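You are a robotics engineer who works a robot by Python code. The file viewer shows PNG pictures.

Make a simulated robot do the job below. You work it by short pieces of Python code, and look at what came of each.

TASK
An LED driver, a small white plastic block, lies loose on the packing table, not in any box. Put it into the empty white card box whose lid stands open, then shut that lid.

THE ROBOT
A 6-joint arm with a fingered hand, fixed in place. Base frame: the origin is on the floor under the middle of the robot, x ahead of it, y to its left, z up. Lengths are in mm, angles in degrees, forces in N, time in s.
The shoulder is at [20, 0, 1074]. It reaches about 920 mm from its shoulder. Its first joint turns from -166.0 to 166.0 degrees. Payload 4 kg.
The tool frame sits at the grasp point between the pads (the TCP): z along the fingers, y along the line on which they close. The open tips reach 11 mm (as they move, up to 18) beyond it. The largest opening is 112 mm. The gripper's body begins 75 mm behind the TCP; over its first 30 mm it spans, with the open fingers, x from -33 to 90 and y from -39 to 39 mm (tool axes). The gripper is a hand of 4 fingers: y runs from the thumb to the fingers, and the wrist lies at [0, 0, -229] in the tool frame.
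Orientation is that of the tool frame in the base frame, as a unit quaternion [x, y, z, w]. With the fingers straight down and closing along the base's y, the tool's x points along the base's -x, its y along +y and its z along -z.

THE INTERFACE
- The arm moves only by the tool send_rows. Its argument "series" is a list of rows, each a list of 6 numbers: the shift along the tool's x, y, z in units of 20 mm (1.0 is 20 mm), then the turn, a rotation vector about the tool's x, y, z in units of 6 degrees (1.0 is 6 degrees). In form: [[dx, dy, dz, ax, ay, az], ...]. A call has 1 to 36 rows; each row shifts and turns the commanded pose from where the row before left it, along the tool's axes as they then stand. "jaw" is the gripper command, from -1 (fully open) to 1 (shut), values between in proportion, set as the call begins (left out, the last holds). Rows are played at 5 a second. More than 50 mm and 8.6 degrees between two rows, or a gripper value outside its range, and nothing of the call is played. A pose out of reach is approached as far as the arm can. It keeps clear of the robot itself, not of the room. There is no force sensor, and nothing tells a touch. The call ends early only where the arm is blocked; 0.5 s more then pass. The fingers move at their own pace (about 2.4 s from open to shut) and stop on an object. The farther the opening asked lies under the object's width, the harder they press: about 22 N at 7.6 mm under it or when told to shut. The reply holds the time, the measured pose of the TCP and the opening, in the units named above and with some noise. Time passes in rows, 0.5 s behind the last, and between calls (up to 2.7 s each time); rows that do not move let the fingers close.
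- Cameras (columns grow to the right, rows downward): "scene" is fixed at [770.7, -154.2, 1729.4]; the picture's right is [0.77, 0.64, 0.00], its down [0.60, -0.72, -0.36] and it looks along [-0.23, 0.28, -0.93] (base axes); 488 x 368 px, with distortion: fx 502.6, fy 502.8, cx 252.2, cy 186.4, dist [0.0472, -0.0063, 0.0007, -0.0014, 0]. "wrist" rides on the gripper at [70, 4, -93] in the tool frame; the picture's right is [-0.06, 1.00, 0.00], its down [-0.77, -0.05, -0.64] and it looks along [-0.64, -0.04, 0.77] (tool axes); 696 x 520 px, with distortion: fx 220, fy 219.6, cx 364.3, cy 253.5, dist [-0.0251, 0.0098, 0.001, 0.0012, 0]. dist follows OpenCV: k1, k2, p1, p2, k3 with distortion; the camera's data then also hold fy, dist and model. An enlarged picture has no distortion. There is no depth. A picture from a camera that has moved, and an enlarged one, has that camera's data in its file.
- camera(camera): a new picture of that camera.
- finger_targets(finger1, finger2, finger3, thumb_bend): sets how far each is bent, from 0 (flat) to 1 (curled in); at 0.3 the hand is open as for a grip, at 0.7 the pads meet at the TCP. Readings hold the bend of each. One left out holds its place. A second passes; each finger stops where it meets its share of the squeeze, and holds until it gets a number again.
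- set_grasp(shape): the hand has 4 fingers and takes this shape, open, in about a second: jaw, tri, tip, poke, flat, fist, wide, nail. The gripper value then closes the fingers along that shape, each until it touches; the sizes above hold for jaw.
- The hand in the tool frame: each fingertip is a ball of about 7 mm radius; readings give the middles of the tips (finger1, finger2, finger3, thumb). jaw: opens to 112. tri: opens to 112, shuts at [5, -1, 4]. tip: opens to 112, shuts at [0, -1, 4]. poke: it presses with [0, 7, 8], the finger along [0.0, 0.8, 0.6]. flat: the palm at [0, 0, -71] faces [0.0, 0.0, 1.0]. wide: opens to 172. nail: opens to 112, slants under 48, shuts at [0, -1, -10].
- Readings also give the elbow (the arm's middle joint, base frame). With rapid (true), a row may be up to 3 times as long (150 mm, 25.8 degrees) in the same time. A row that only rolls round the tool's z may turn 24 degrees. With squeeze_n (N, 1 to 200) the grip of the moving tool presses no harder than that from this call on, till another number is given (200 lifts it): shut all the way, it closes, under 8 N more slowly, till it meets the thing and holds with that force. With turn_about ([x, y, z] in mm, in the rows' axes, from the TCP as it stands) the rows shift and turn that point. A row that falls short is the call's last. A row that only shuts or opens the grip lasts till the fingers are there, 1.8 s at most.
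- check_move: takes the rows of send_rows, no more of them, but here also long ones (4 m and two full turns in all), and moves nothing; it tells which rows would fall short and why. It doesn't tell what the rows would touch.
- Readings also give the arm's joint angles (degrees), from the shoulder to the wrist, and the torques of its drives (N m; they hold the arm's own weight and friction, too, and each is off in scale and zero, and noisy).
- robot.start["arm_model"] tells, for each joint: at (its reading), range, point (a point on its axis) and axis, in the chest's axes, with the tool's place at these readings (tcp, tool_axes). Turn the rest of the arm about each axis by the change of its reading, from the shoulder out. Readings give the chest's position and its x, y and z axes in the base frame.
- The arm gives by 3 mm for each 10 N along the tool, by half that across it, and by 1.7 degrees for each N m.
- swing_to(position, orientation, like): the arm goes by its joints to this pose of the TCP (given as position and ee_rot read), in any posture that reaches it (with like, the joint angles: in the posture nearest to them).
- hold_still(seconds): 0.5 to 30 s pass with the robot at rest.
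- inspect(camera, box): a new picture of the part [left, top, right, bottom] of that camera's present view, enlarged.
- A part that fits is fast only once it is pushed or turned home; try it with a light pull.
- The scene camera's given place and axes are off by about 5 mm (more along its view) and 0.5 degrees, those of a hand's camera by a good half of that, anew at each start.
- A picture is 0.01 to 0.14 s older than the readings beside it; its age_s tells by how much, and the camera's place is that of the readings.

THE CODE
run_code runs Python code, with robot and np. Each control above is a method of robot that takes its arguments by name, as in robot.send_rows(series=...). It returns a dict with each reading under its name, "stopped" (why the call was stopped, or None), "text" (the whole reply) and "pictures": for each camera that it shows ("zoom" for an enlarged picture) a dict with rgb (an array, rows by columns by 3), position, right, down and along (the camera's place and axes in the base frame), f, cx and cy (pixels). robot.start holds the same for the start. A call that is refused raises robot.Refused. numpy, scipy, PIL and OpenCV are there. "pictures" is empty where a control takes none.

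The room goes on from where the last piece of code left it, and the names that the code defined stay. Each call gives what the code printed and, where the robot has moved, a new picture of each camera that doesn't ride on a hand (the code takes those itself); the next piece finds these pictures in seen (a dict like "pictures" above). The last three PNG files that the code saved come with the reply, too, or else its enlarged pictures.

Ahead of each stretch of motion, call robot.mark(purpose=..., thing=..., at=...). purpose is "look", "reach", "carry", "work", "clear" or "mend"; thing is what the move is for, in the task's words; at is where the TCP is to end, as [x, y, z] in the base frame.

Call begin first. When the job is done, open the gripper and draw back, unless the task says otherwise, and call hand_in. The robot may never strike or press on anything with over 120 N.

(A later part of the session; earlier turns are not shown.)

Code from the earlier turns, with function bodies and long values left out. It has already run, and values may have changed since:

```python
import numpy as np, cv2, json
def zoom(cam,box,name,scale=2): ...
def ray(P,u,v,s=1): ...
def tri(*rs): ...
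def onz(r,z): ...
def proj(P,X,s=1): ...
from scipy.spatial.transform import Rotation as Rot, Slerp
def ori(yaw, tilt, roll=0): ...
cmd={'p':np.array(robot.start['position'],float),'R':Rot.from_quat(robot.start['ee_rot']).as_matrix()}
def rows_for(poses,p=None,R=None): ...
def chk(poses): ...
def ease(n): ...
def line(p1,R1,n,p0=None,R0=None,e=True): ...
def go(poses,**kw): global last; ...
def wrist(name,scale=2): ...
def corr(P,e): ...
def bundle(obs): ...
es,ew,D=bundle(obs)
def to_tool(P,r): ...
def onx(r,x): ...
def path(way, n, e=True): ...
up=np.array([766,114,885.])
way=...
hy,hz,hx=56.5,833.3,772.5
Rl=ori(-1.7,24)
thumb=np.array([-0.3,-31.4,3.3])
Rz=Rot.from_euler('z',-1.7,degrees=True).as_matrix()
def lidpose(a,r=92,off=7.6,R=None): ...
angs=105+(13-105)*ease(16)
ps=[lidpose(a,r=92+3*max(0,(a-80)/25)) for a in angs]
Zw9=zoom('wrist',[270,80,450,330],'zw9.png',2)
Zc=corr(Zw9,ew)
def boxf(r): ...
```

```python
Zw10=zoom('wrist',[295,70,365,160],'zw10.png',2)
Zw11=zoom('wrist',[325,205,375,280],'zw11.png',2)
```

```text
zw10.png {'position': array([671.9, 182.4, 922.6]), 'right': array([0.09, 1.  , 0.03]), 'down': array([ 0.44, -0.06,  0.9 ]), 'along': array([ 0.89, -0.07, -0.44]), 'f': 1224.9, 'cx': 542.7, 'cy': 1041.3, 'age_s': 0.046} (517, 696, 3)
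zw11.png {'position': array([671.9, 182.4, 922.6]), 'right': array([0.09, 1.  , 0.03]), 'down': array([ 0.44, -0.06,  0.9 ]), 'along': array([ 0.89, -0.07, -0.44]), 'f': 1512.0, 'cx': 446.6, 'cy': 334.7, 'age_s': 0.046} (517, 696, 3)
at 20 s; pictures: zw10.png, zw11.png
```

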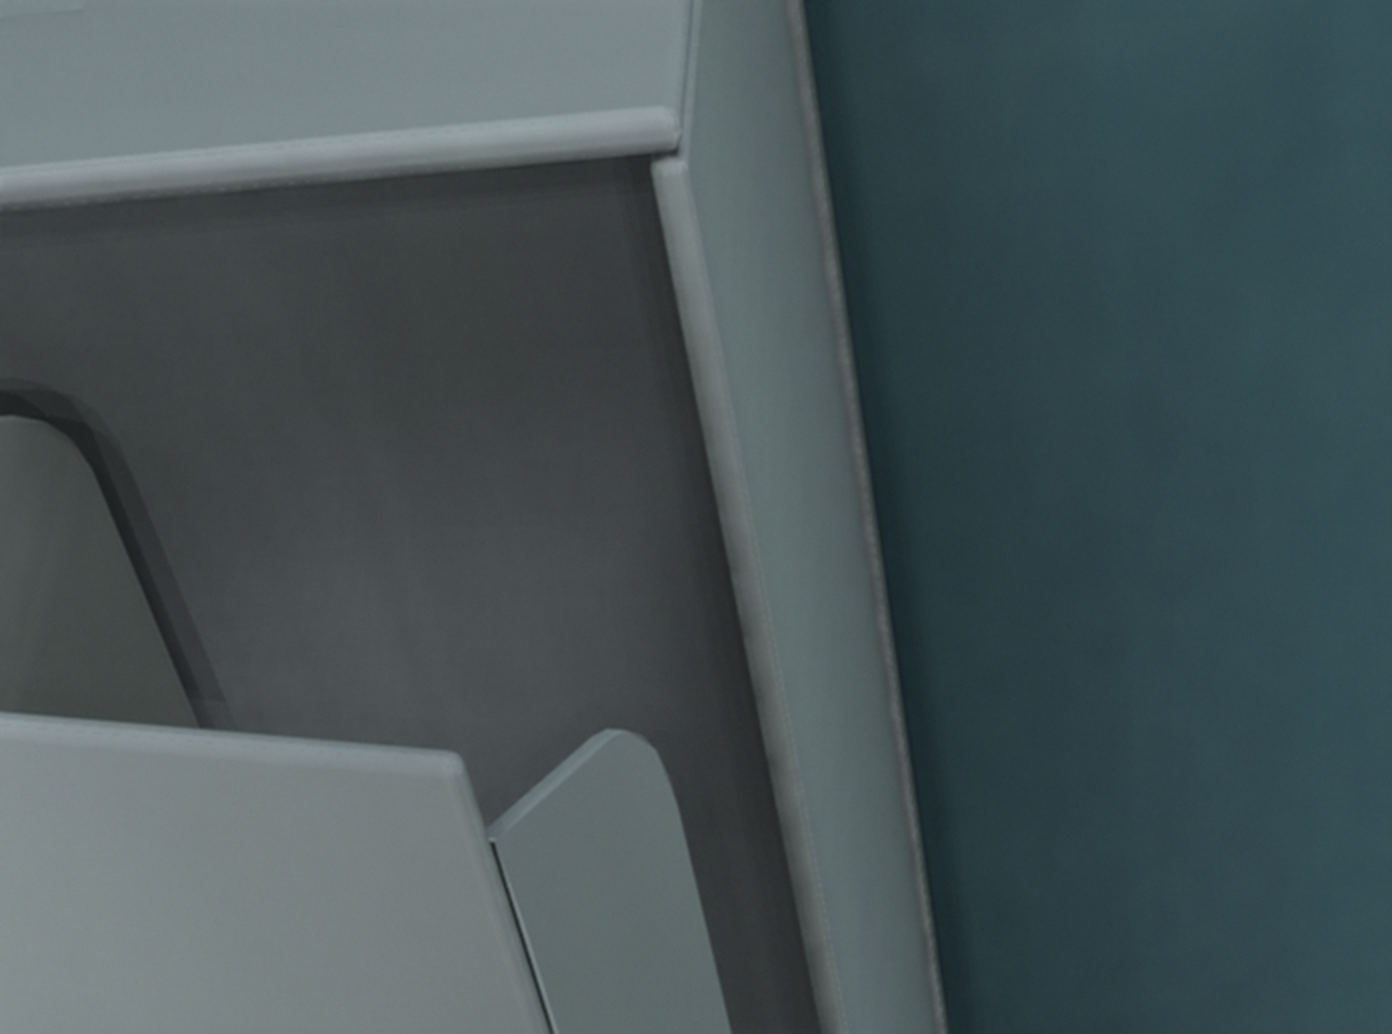

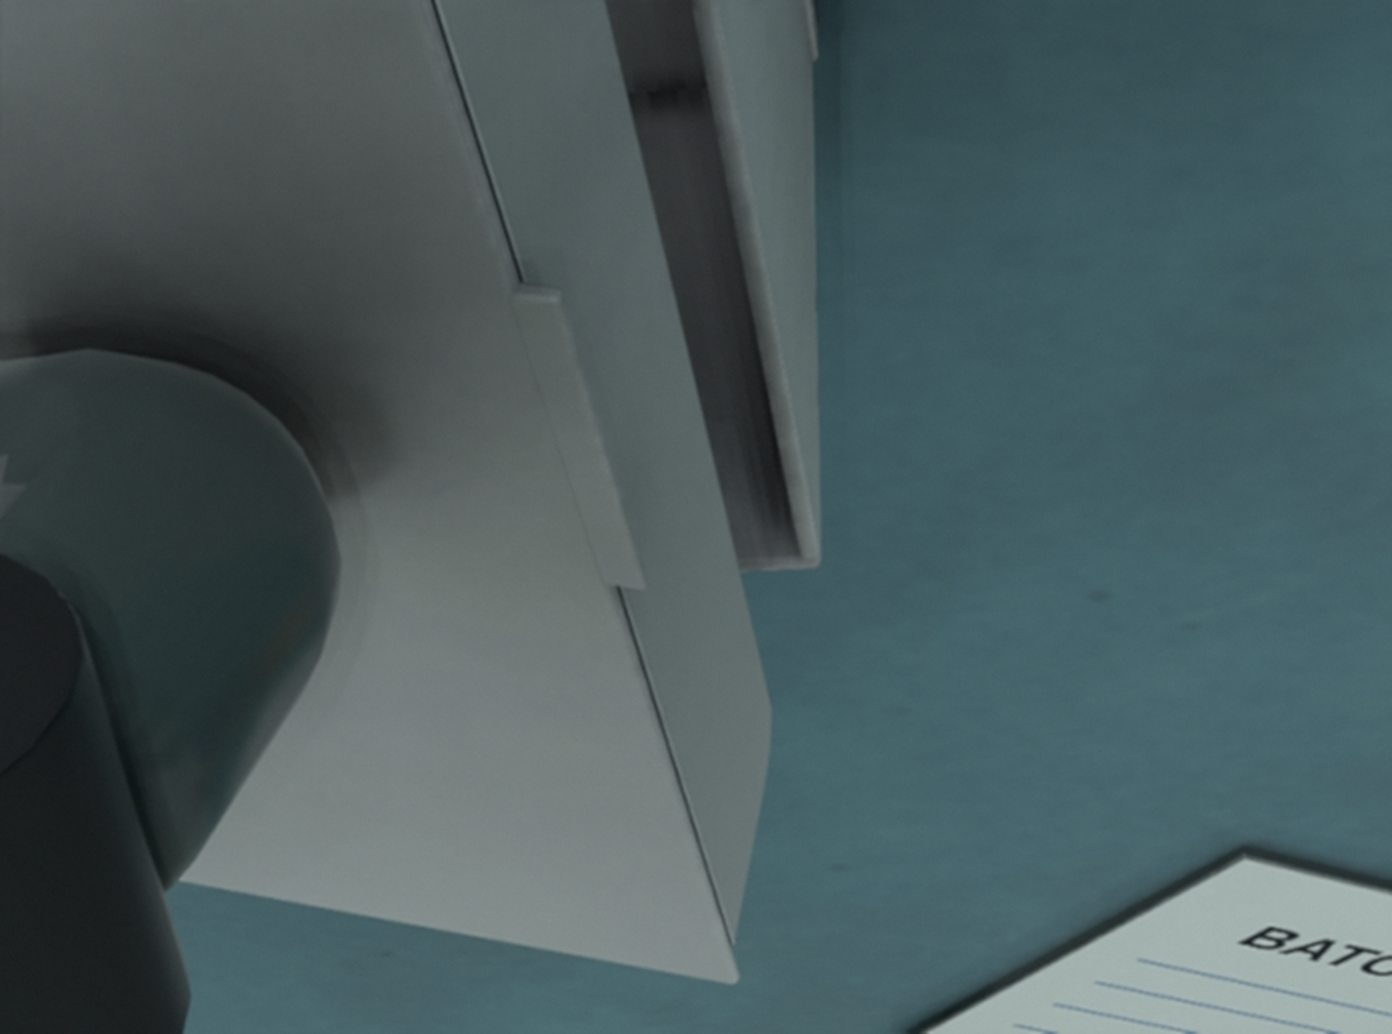

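```python
angs=13+(2.5-13)*ease(5)
ps=[lidpose(a) for a in angs]
robot.mark(purpose='work',thing='lid of the white card box',at=[float(x) for x in ps[-1][0]])
go(ps)
W9=wrist('w9.png')
Zw12=zoom('wrist',[270,80,450,330],'zw12.png',2)
```

```text
clock: 21.1
position: [775.5, 179.8, 848.4]
ee_rot: [0.016, 0.978, -0.003, 0.206]
finger_gap: 46.8
shape: jaw
bend: [0.53, 0.53, 0.53, 0.54]
fingertips: [[19.1, 30.2, 4.2], [-0.1, 30.3, 3.9], [-18.4, 29.4, 4.4], [-0.5, -31.4, 3.3]]
joint angles: [-16.6, 79.4, 0.0, 27.4, 11.3, 49.9, -81.7]
joint torques: [-1.38, -32.68, -0.28, -7.55, 0.11, -0.18, 0.03]
elbow: [387.9, 110.4, 1111.3]
joints allow a turn about the tool's z of: [250.0, -90.0]
chest position: [0.7, -0.8, 1073.8]
chest axes: [[1.0, 0.0, 0.0], [0.0, 1.0, 0.0], [0.0, 0.0, 1.0]]
err [0.97 0.33 0.6 ] [ 0.05  0.21 -0.17]
tips [[760.71 210.51 836.87]
 [778.15 210.03 844.89]
 [795.06 208.58 851.82]
 [776.27 148.36 845.56]]
zw12.png {'position': array([673.5, 186.7, 905.5]), 'right': array([0.09, 1.  , 0.03]), 'down': array([ 0.44, -0.06,  0.9 ]), 'along': array([ 0.89, -0.07, -0.44]), 'f': 447.9, 'cx': 357.4, 'cy': 360.2, 'age_s': 0.044} (517, 696, 3)
at 21 s; pictures: scene, w9.png, zw12.png
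```

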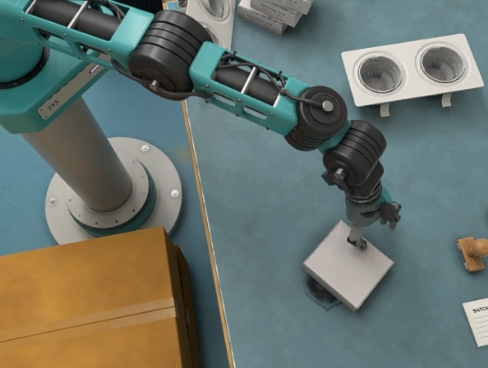

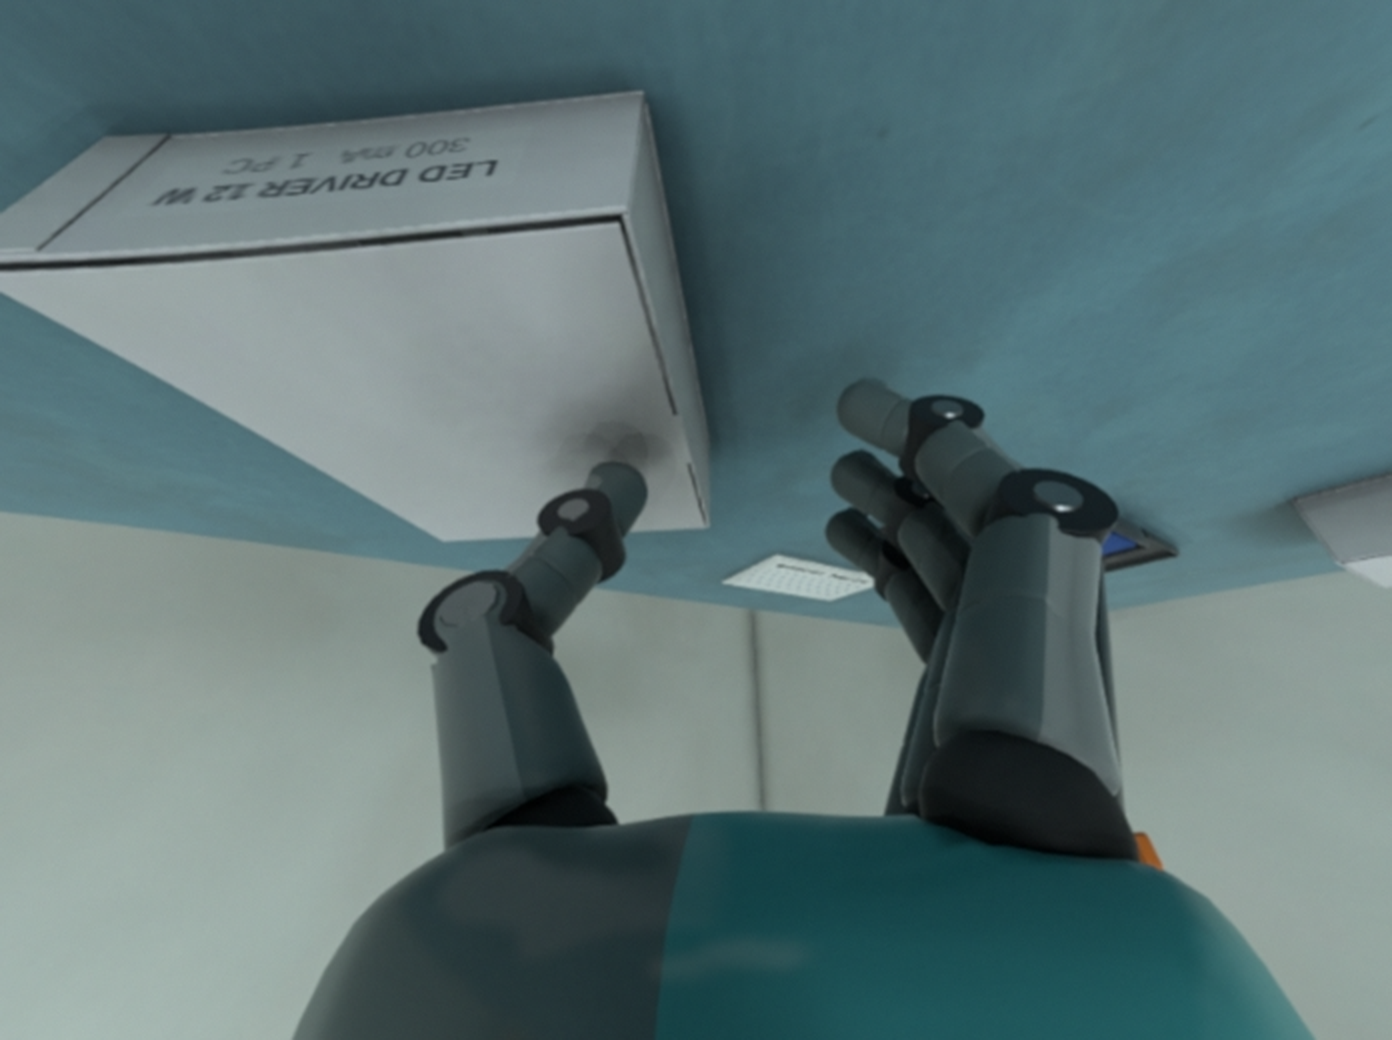

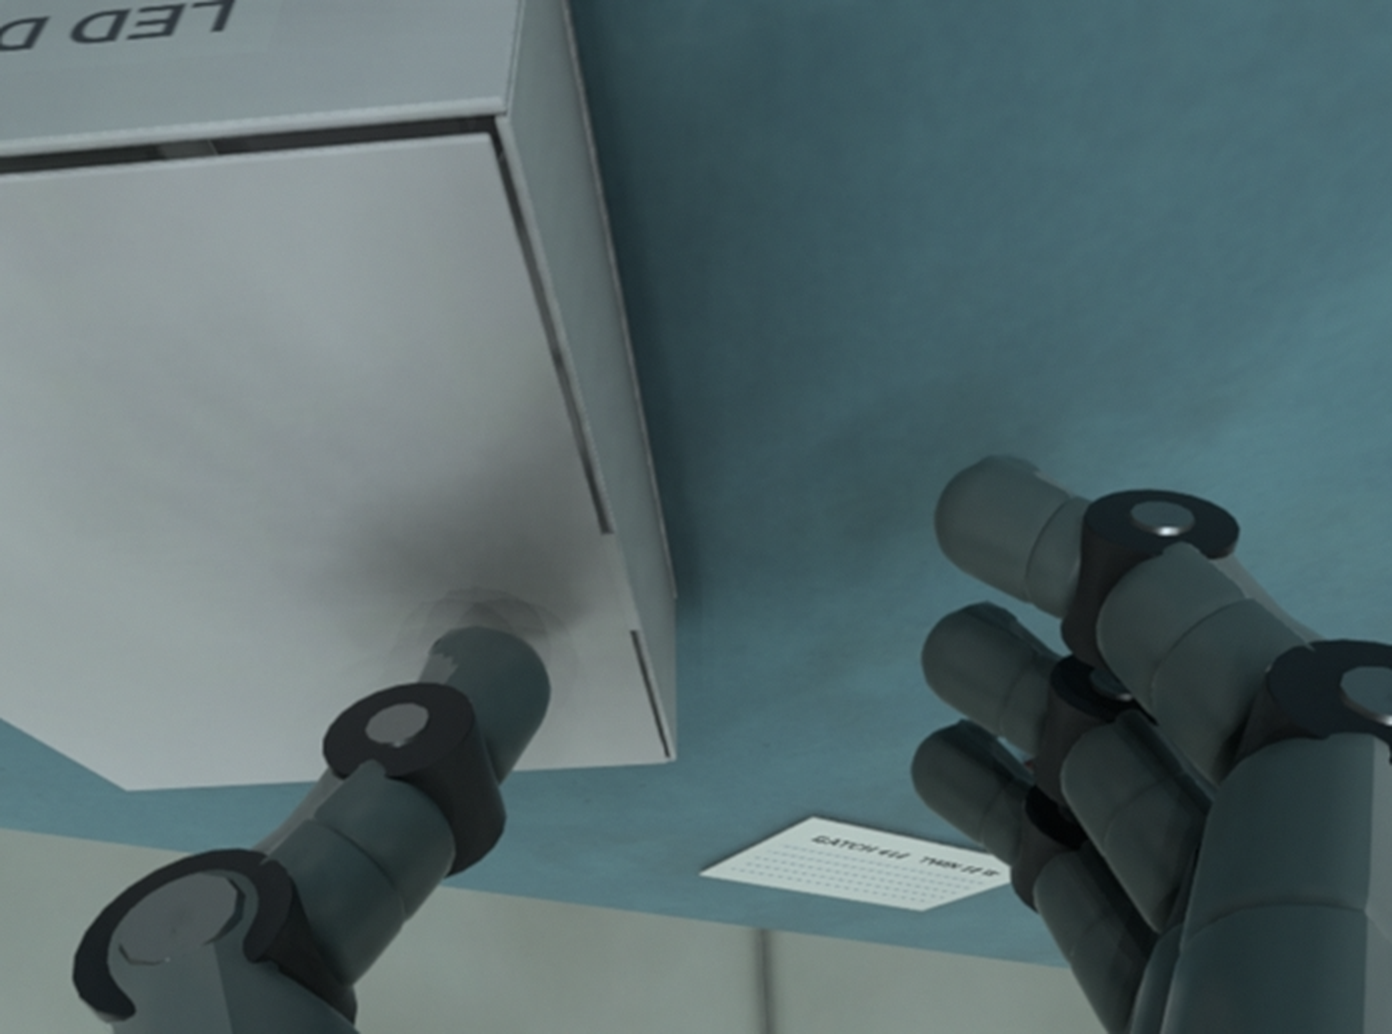

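```python
Zc=corr(Zw12,ew)
for k,(uv,x) in {'rimN out':((506,105),-60),'rimF':((676,759),61),'lidN':((489,134),-58.7),'lidF':((667,757),58.7)}.items():
    q=onx(boxf(ray(Zc,*uv,2)),x); print(k,q,np.hypot(q[1],q[2]),np.degrees(np.arctan2(q[2],q[1])))
Zw13=zoom('wrist',[285,90,345,135],'zw13.png',2)
Zw14=zoom('wrist',[315,195,375,270],'zw14.png',2)
Zs5=zoom('scene',[290,205,410,320],'zs5.png',3)
```

```text
rimN out [-60.   109.87  -0.46] 109.87056612533128 -0.2393059259499066
rimF [ 61.   109.97  -0.83] 109.97367206108295 -0.4339747658219456
lidN [-58.7  108.3    0.72] 108.29994458517376 0.3812878120156164
lidF [ 58.7  108.46  -0.31] 108.46260165901343 -0.16266276736457183
zw13.png {'position': array([673.5, 186.7, 905.5]), 'right': array([0.09, 1.  , 0.03]), 'down': array([ 0.44, -0.06,  0.9 ]), 'along': array([ 0.89, -0.07, -0.44]), 'f': 2436.6, 'cx': 903.3, 'cy': 1843.7, 'age_s': 0.044} (517, 696, 3)
zw14.png {'position': array([673.5, 186.7, 905.5]), 'right': array([0.09, 1.  , 0.03]), 'down': array([ 0.44, -0.06,  0.9 ]), 'along': array([ 0.89, -0.07, -0.44]), 'f': 1508.7, 'cx': 481.3, 'cy': 403.6, 'age_s': 0.044} (517, 696, 3)
zs5.png {'position': array([ 770.7, -154.2, 1729.4]), 'right': array([0.77, 0.64, 0.  ]), 'down': array([ 0.6 , -0.72, -0.36]), 'along': array([-0.23,  0.28, -0.93]), 'f': 1633.9, 'cx': -73.1, 'cy': -60.1, 'age_s': 0.051} (372, 488, 3)
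at 21 s; pictures: zw13.png, zw14.png, zs5.png
```

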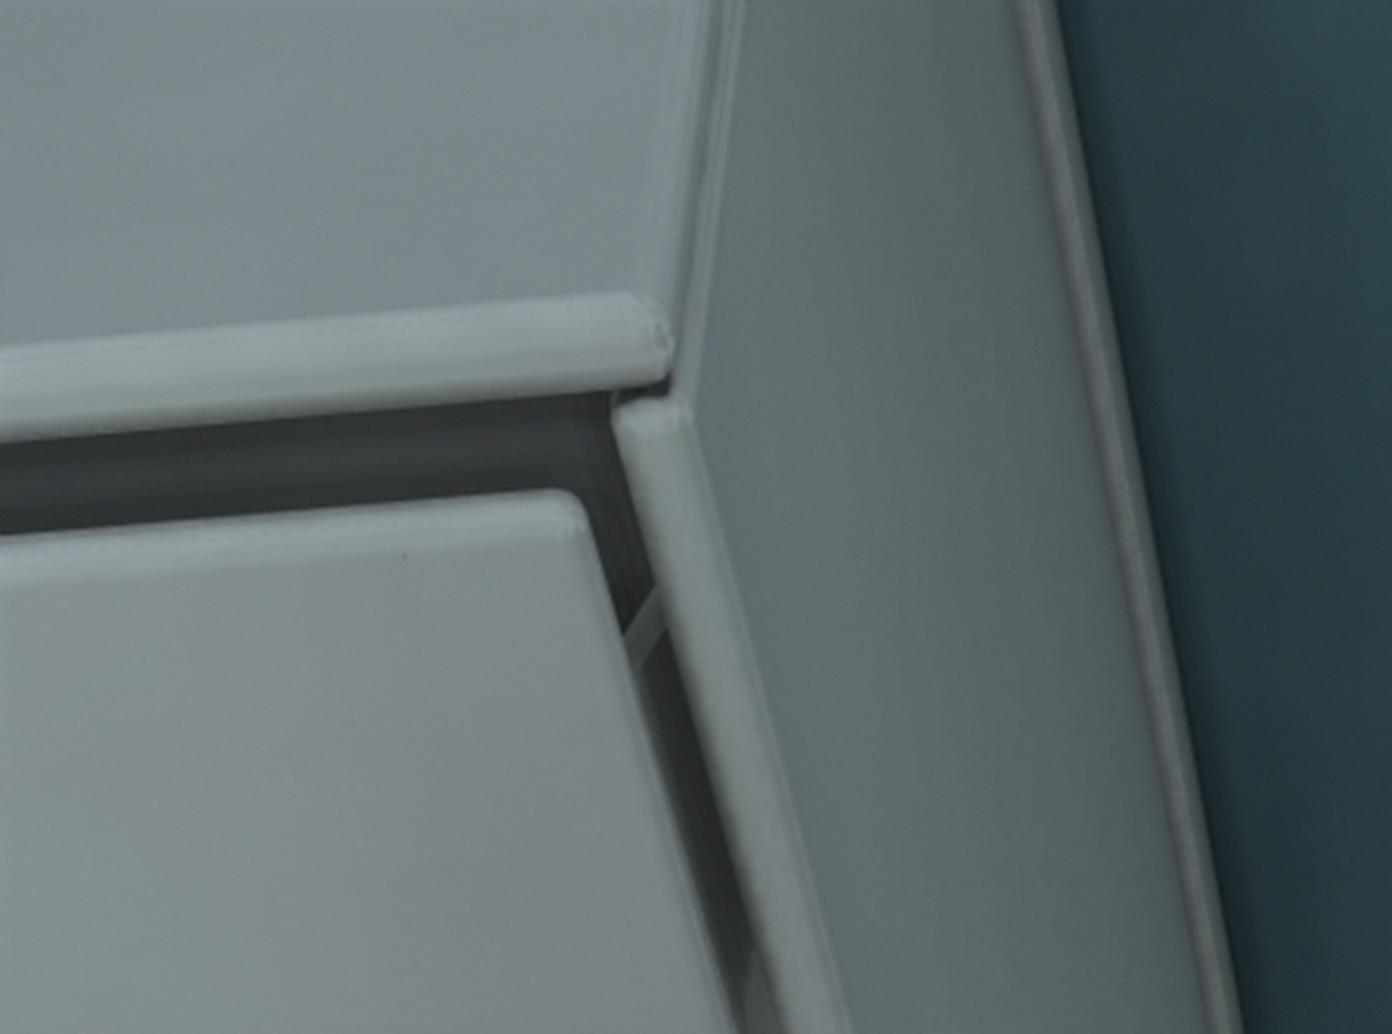

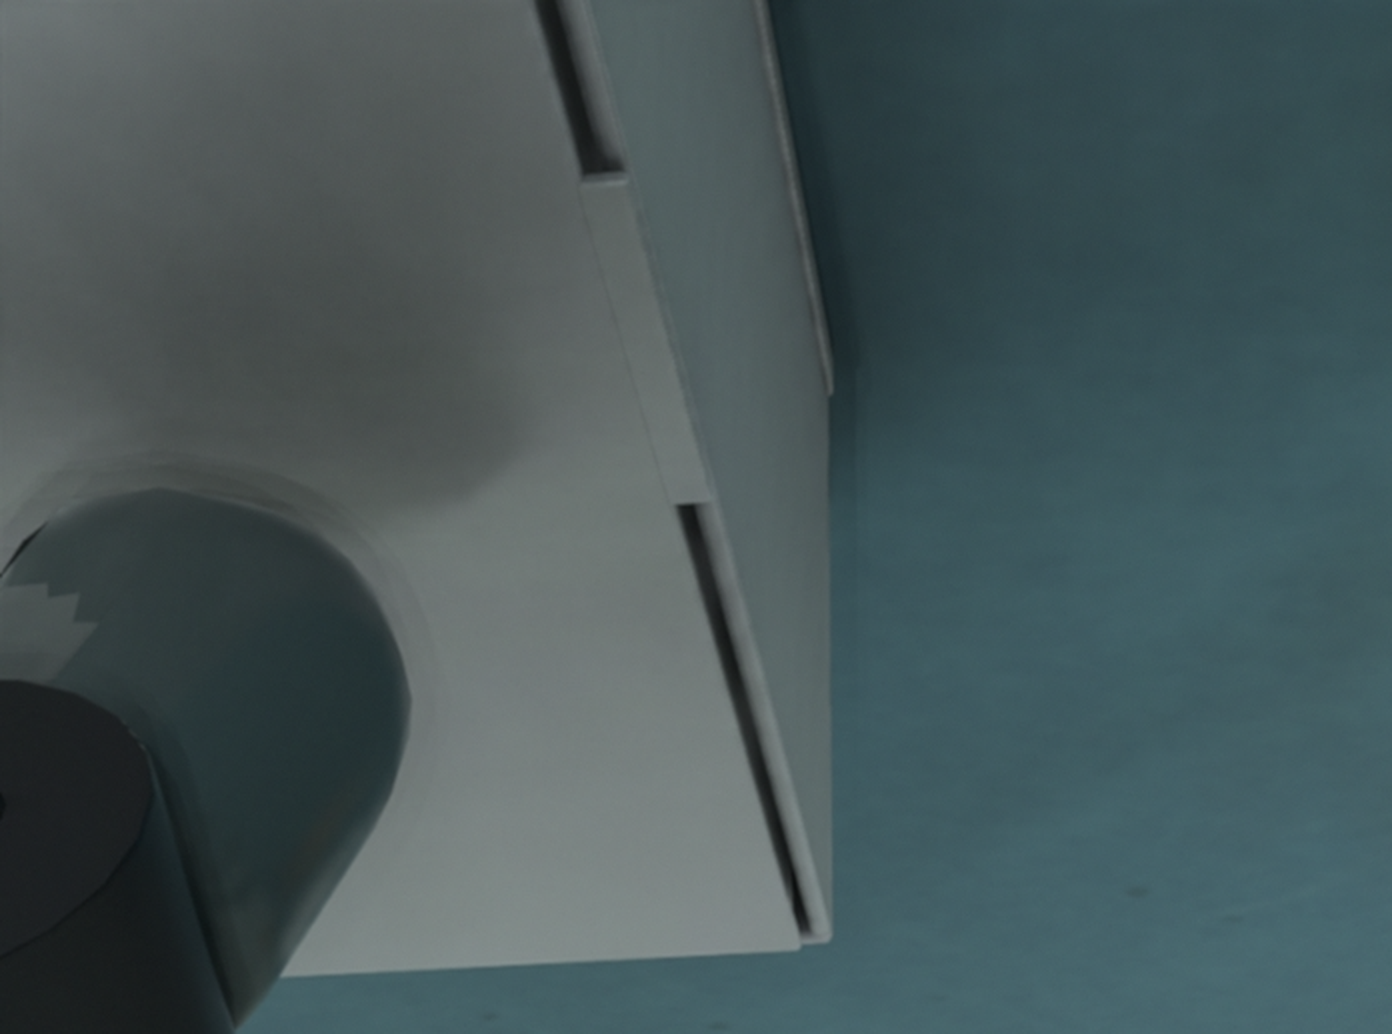

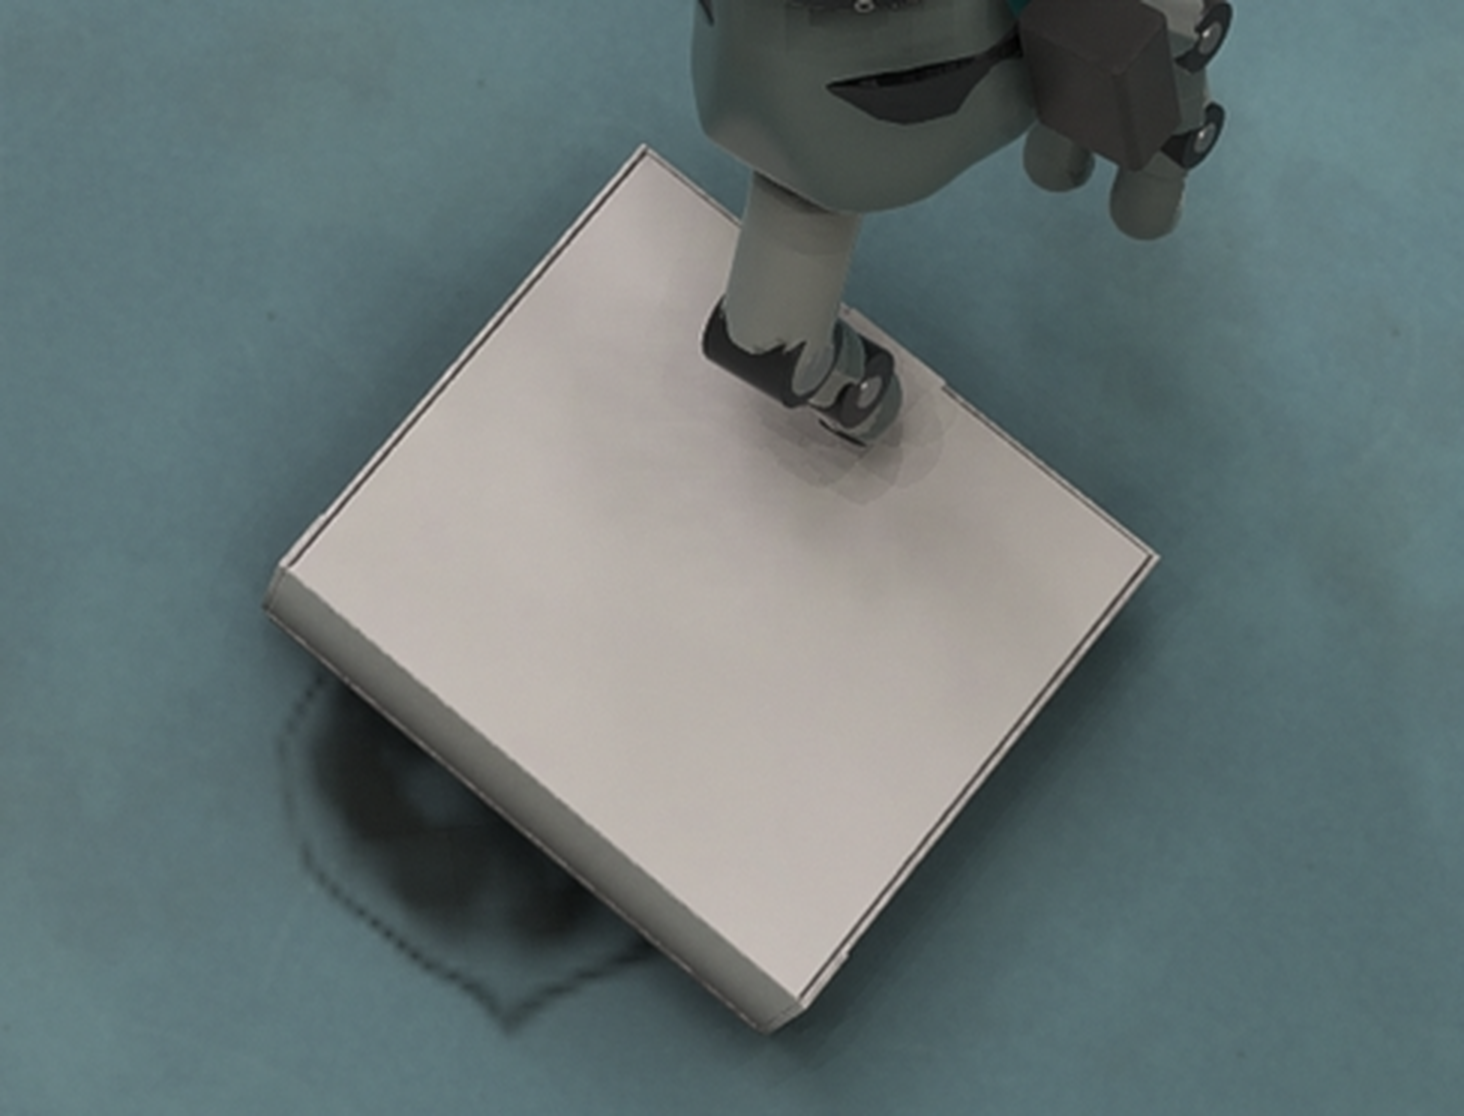

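```python
end=np.array([690,185,975.])
ps=path([(cmd['p'],(-1.7,24,0)),((765,181,890),(-1.7,24,0)),(end,(-1.7,20,0))],9)
robot.mark(purpose='clear',thing='lid of the white card box',at=[float(x) for x in end])
go(ps,jaw=-1)
W10=wrist('w10.png')
Zs6=zoom('scene',[290,205,410,320],'zs6.png',3)
```

```text
clock: 23.3
position: [688.7, 184.1, 977.2]
ee_rot: [0.018, 0.985, -0.001, 0.174]
finger_gap: 112.3
shape: jaw
bend: [0.3, 0.3, 0.3, 0.23]
fingertips: [[18.6, 62.8, 5.1], [-0.4, 63.8, 4.9], [-19.1, 63.2, 5.0], [0.0, -63.4, 2.8]]
joint angles: [-18.6, 52.4, 0.0, 62.1, 9.6, 46.2, -77.5]
joint torques: [-0.74, -28.59, 0.38, -7.44, -0.04, -0.16, 0.1]
elbow: [335.2, 107.4, 1278.6]
joints allow a turn about the tool's z of: [250.0, -90.0]
chest position: [0.7, -0.8, 1073.8]
chest axes: [[1.0, 0.0, 0.0], [0.0, 1.0, 0.0], [0.0, 0.0, 1.0]]
err [-1.3 -0.9  2.2] [ 0.24 -0.04 -0.35]
tips [[675.23 247.47 966.31]
 [693.04 247.8  973.01]
 [710.61 246.55 979.32]
 [687.39 120.72 974.3 ]]
zs6.png {'position': array([ 770.7, -154.2, 1729.4]), 'right': array([0.77, 0.64, 0.  ]), 'down': array([ 0.6 , -0.72, -0.36]), 'along': array([-0.23,  0.28, -0.93]), 'f': 1633.9, 'cx': -73.1, 'cy': -60.1, 'age_s': 0.049} (372, 488, 3)
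at 23 s; pictures: scene, w10.png, zs6.png
```

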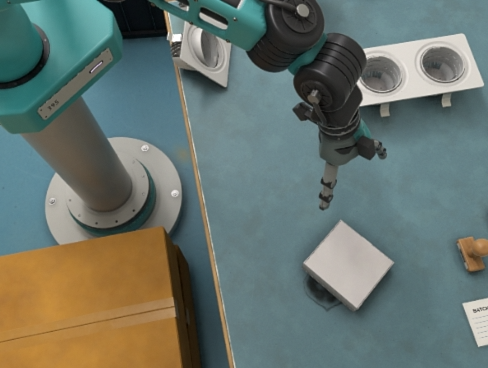

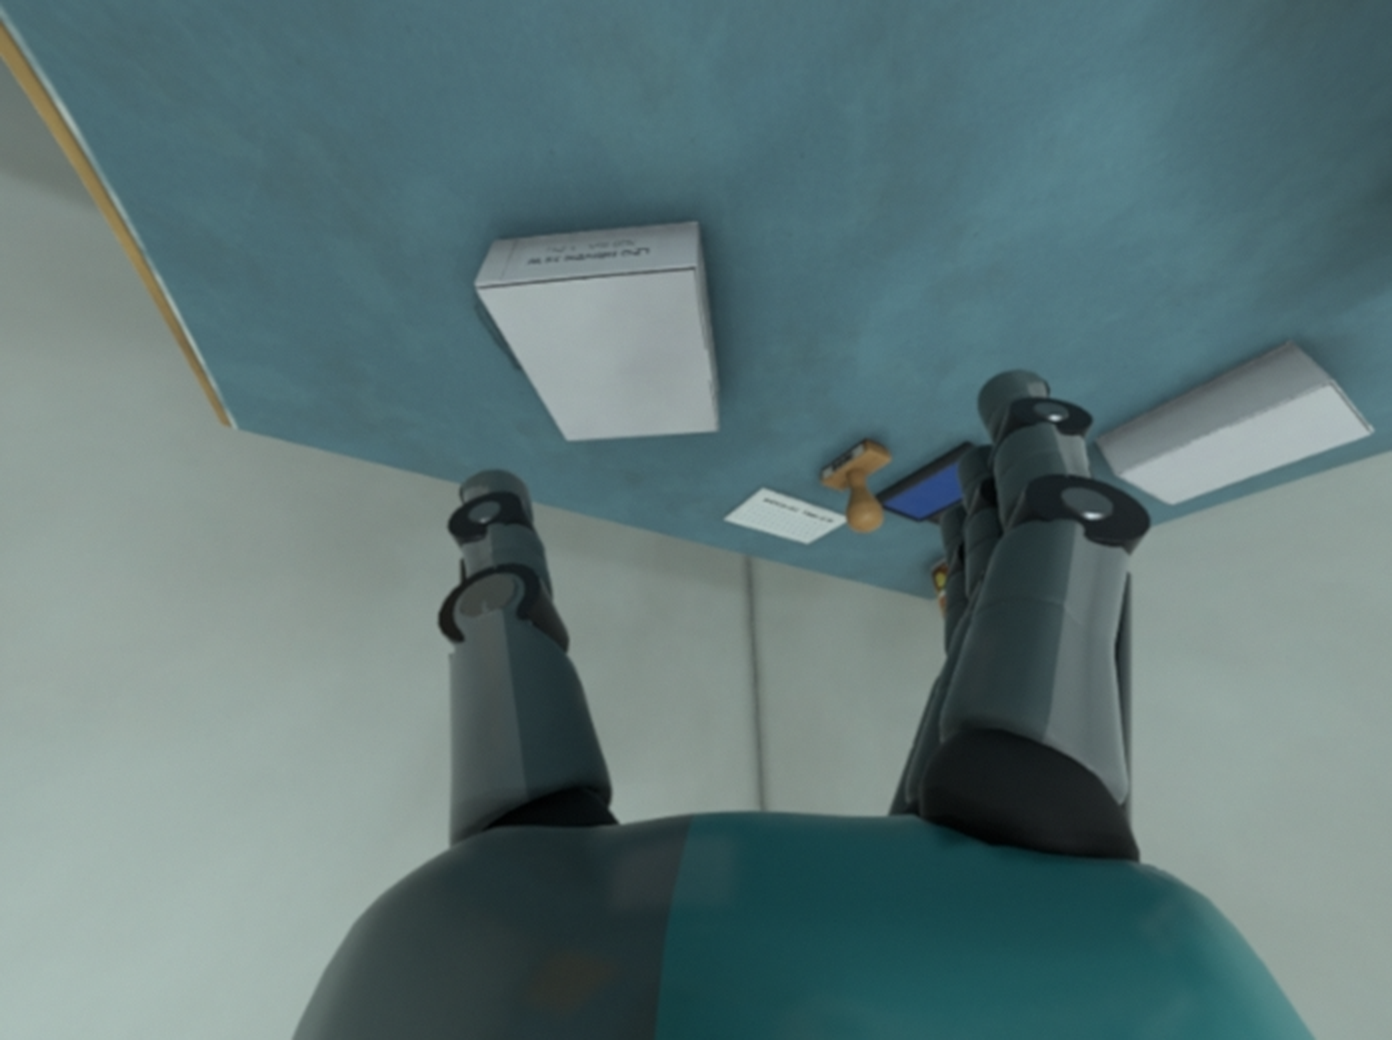

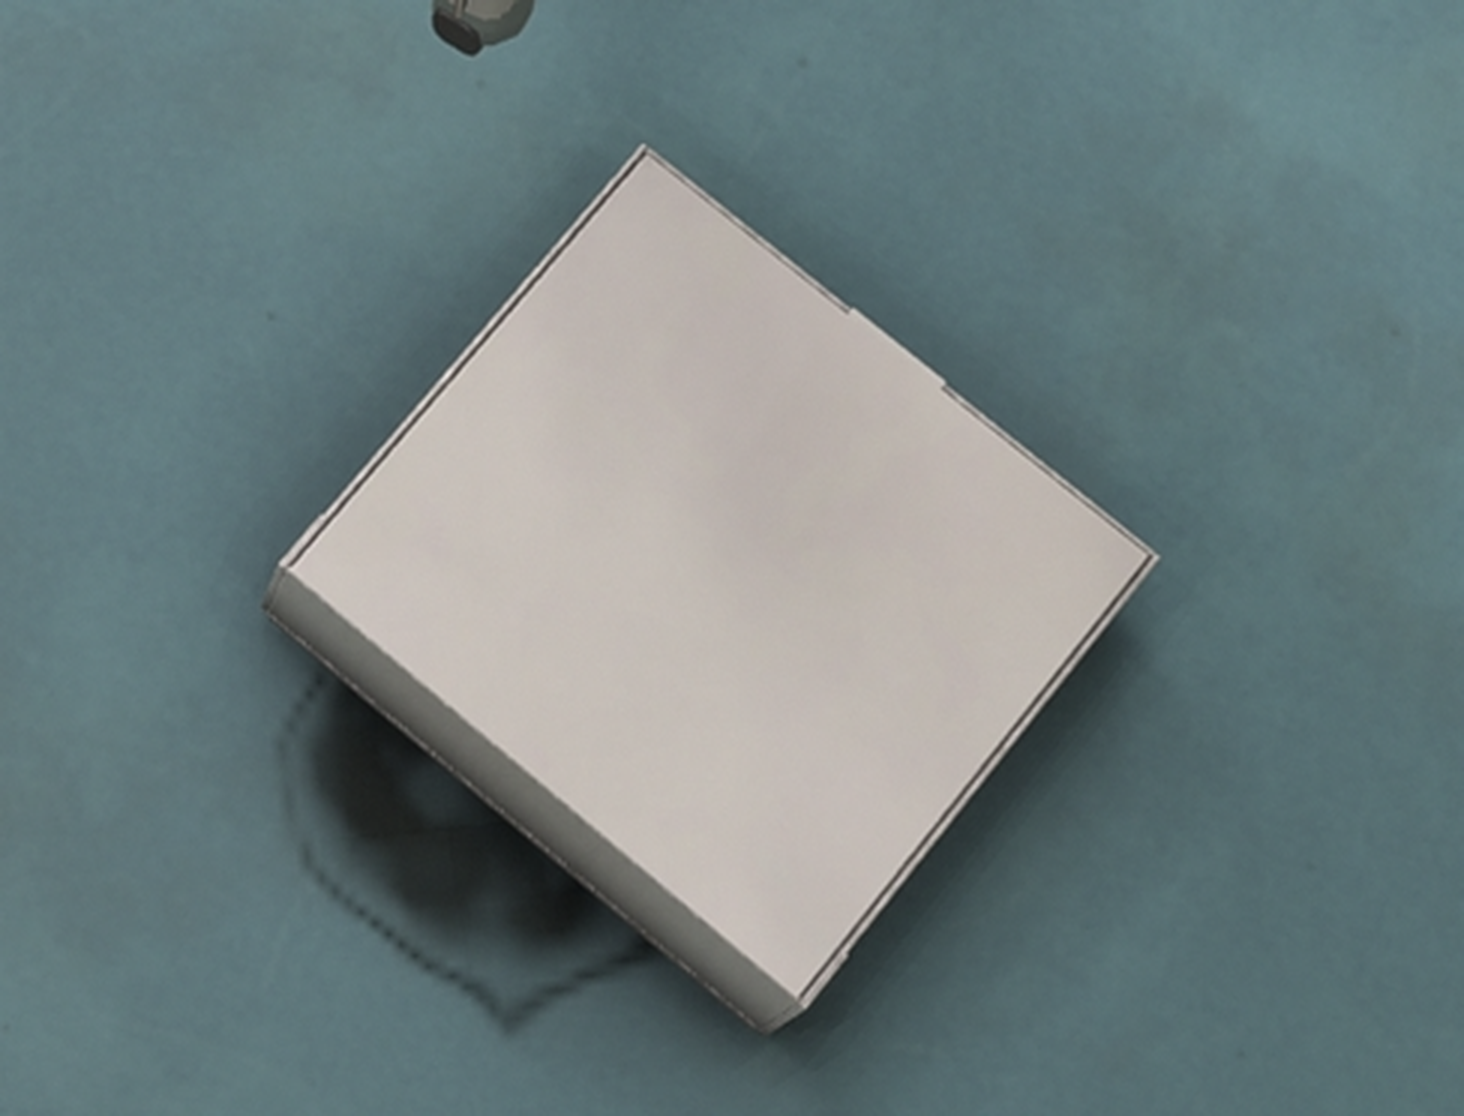

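Request:
hand_in()

```text
Handed in.
```

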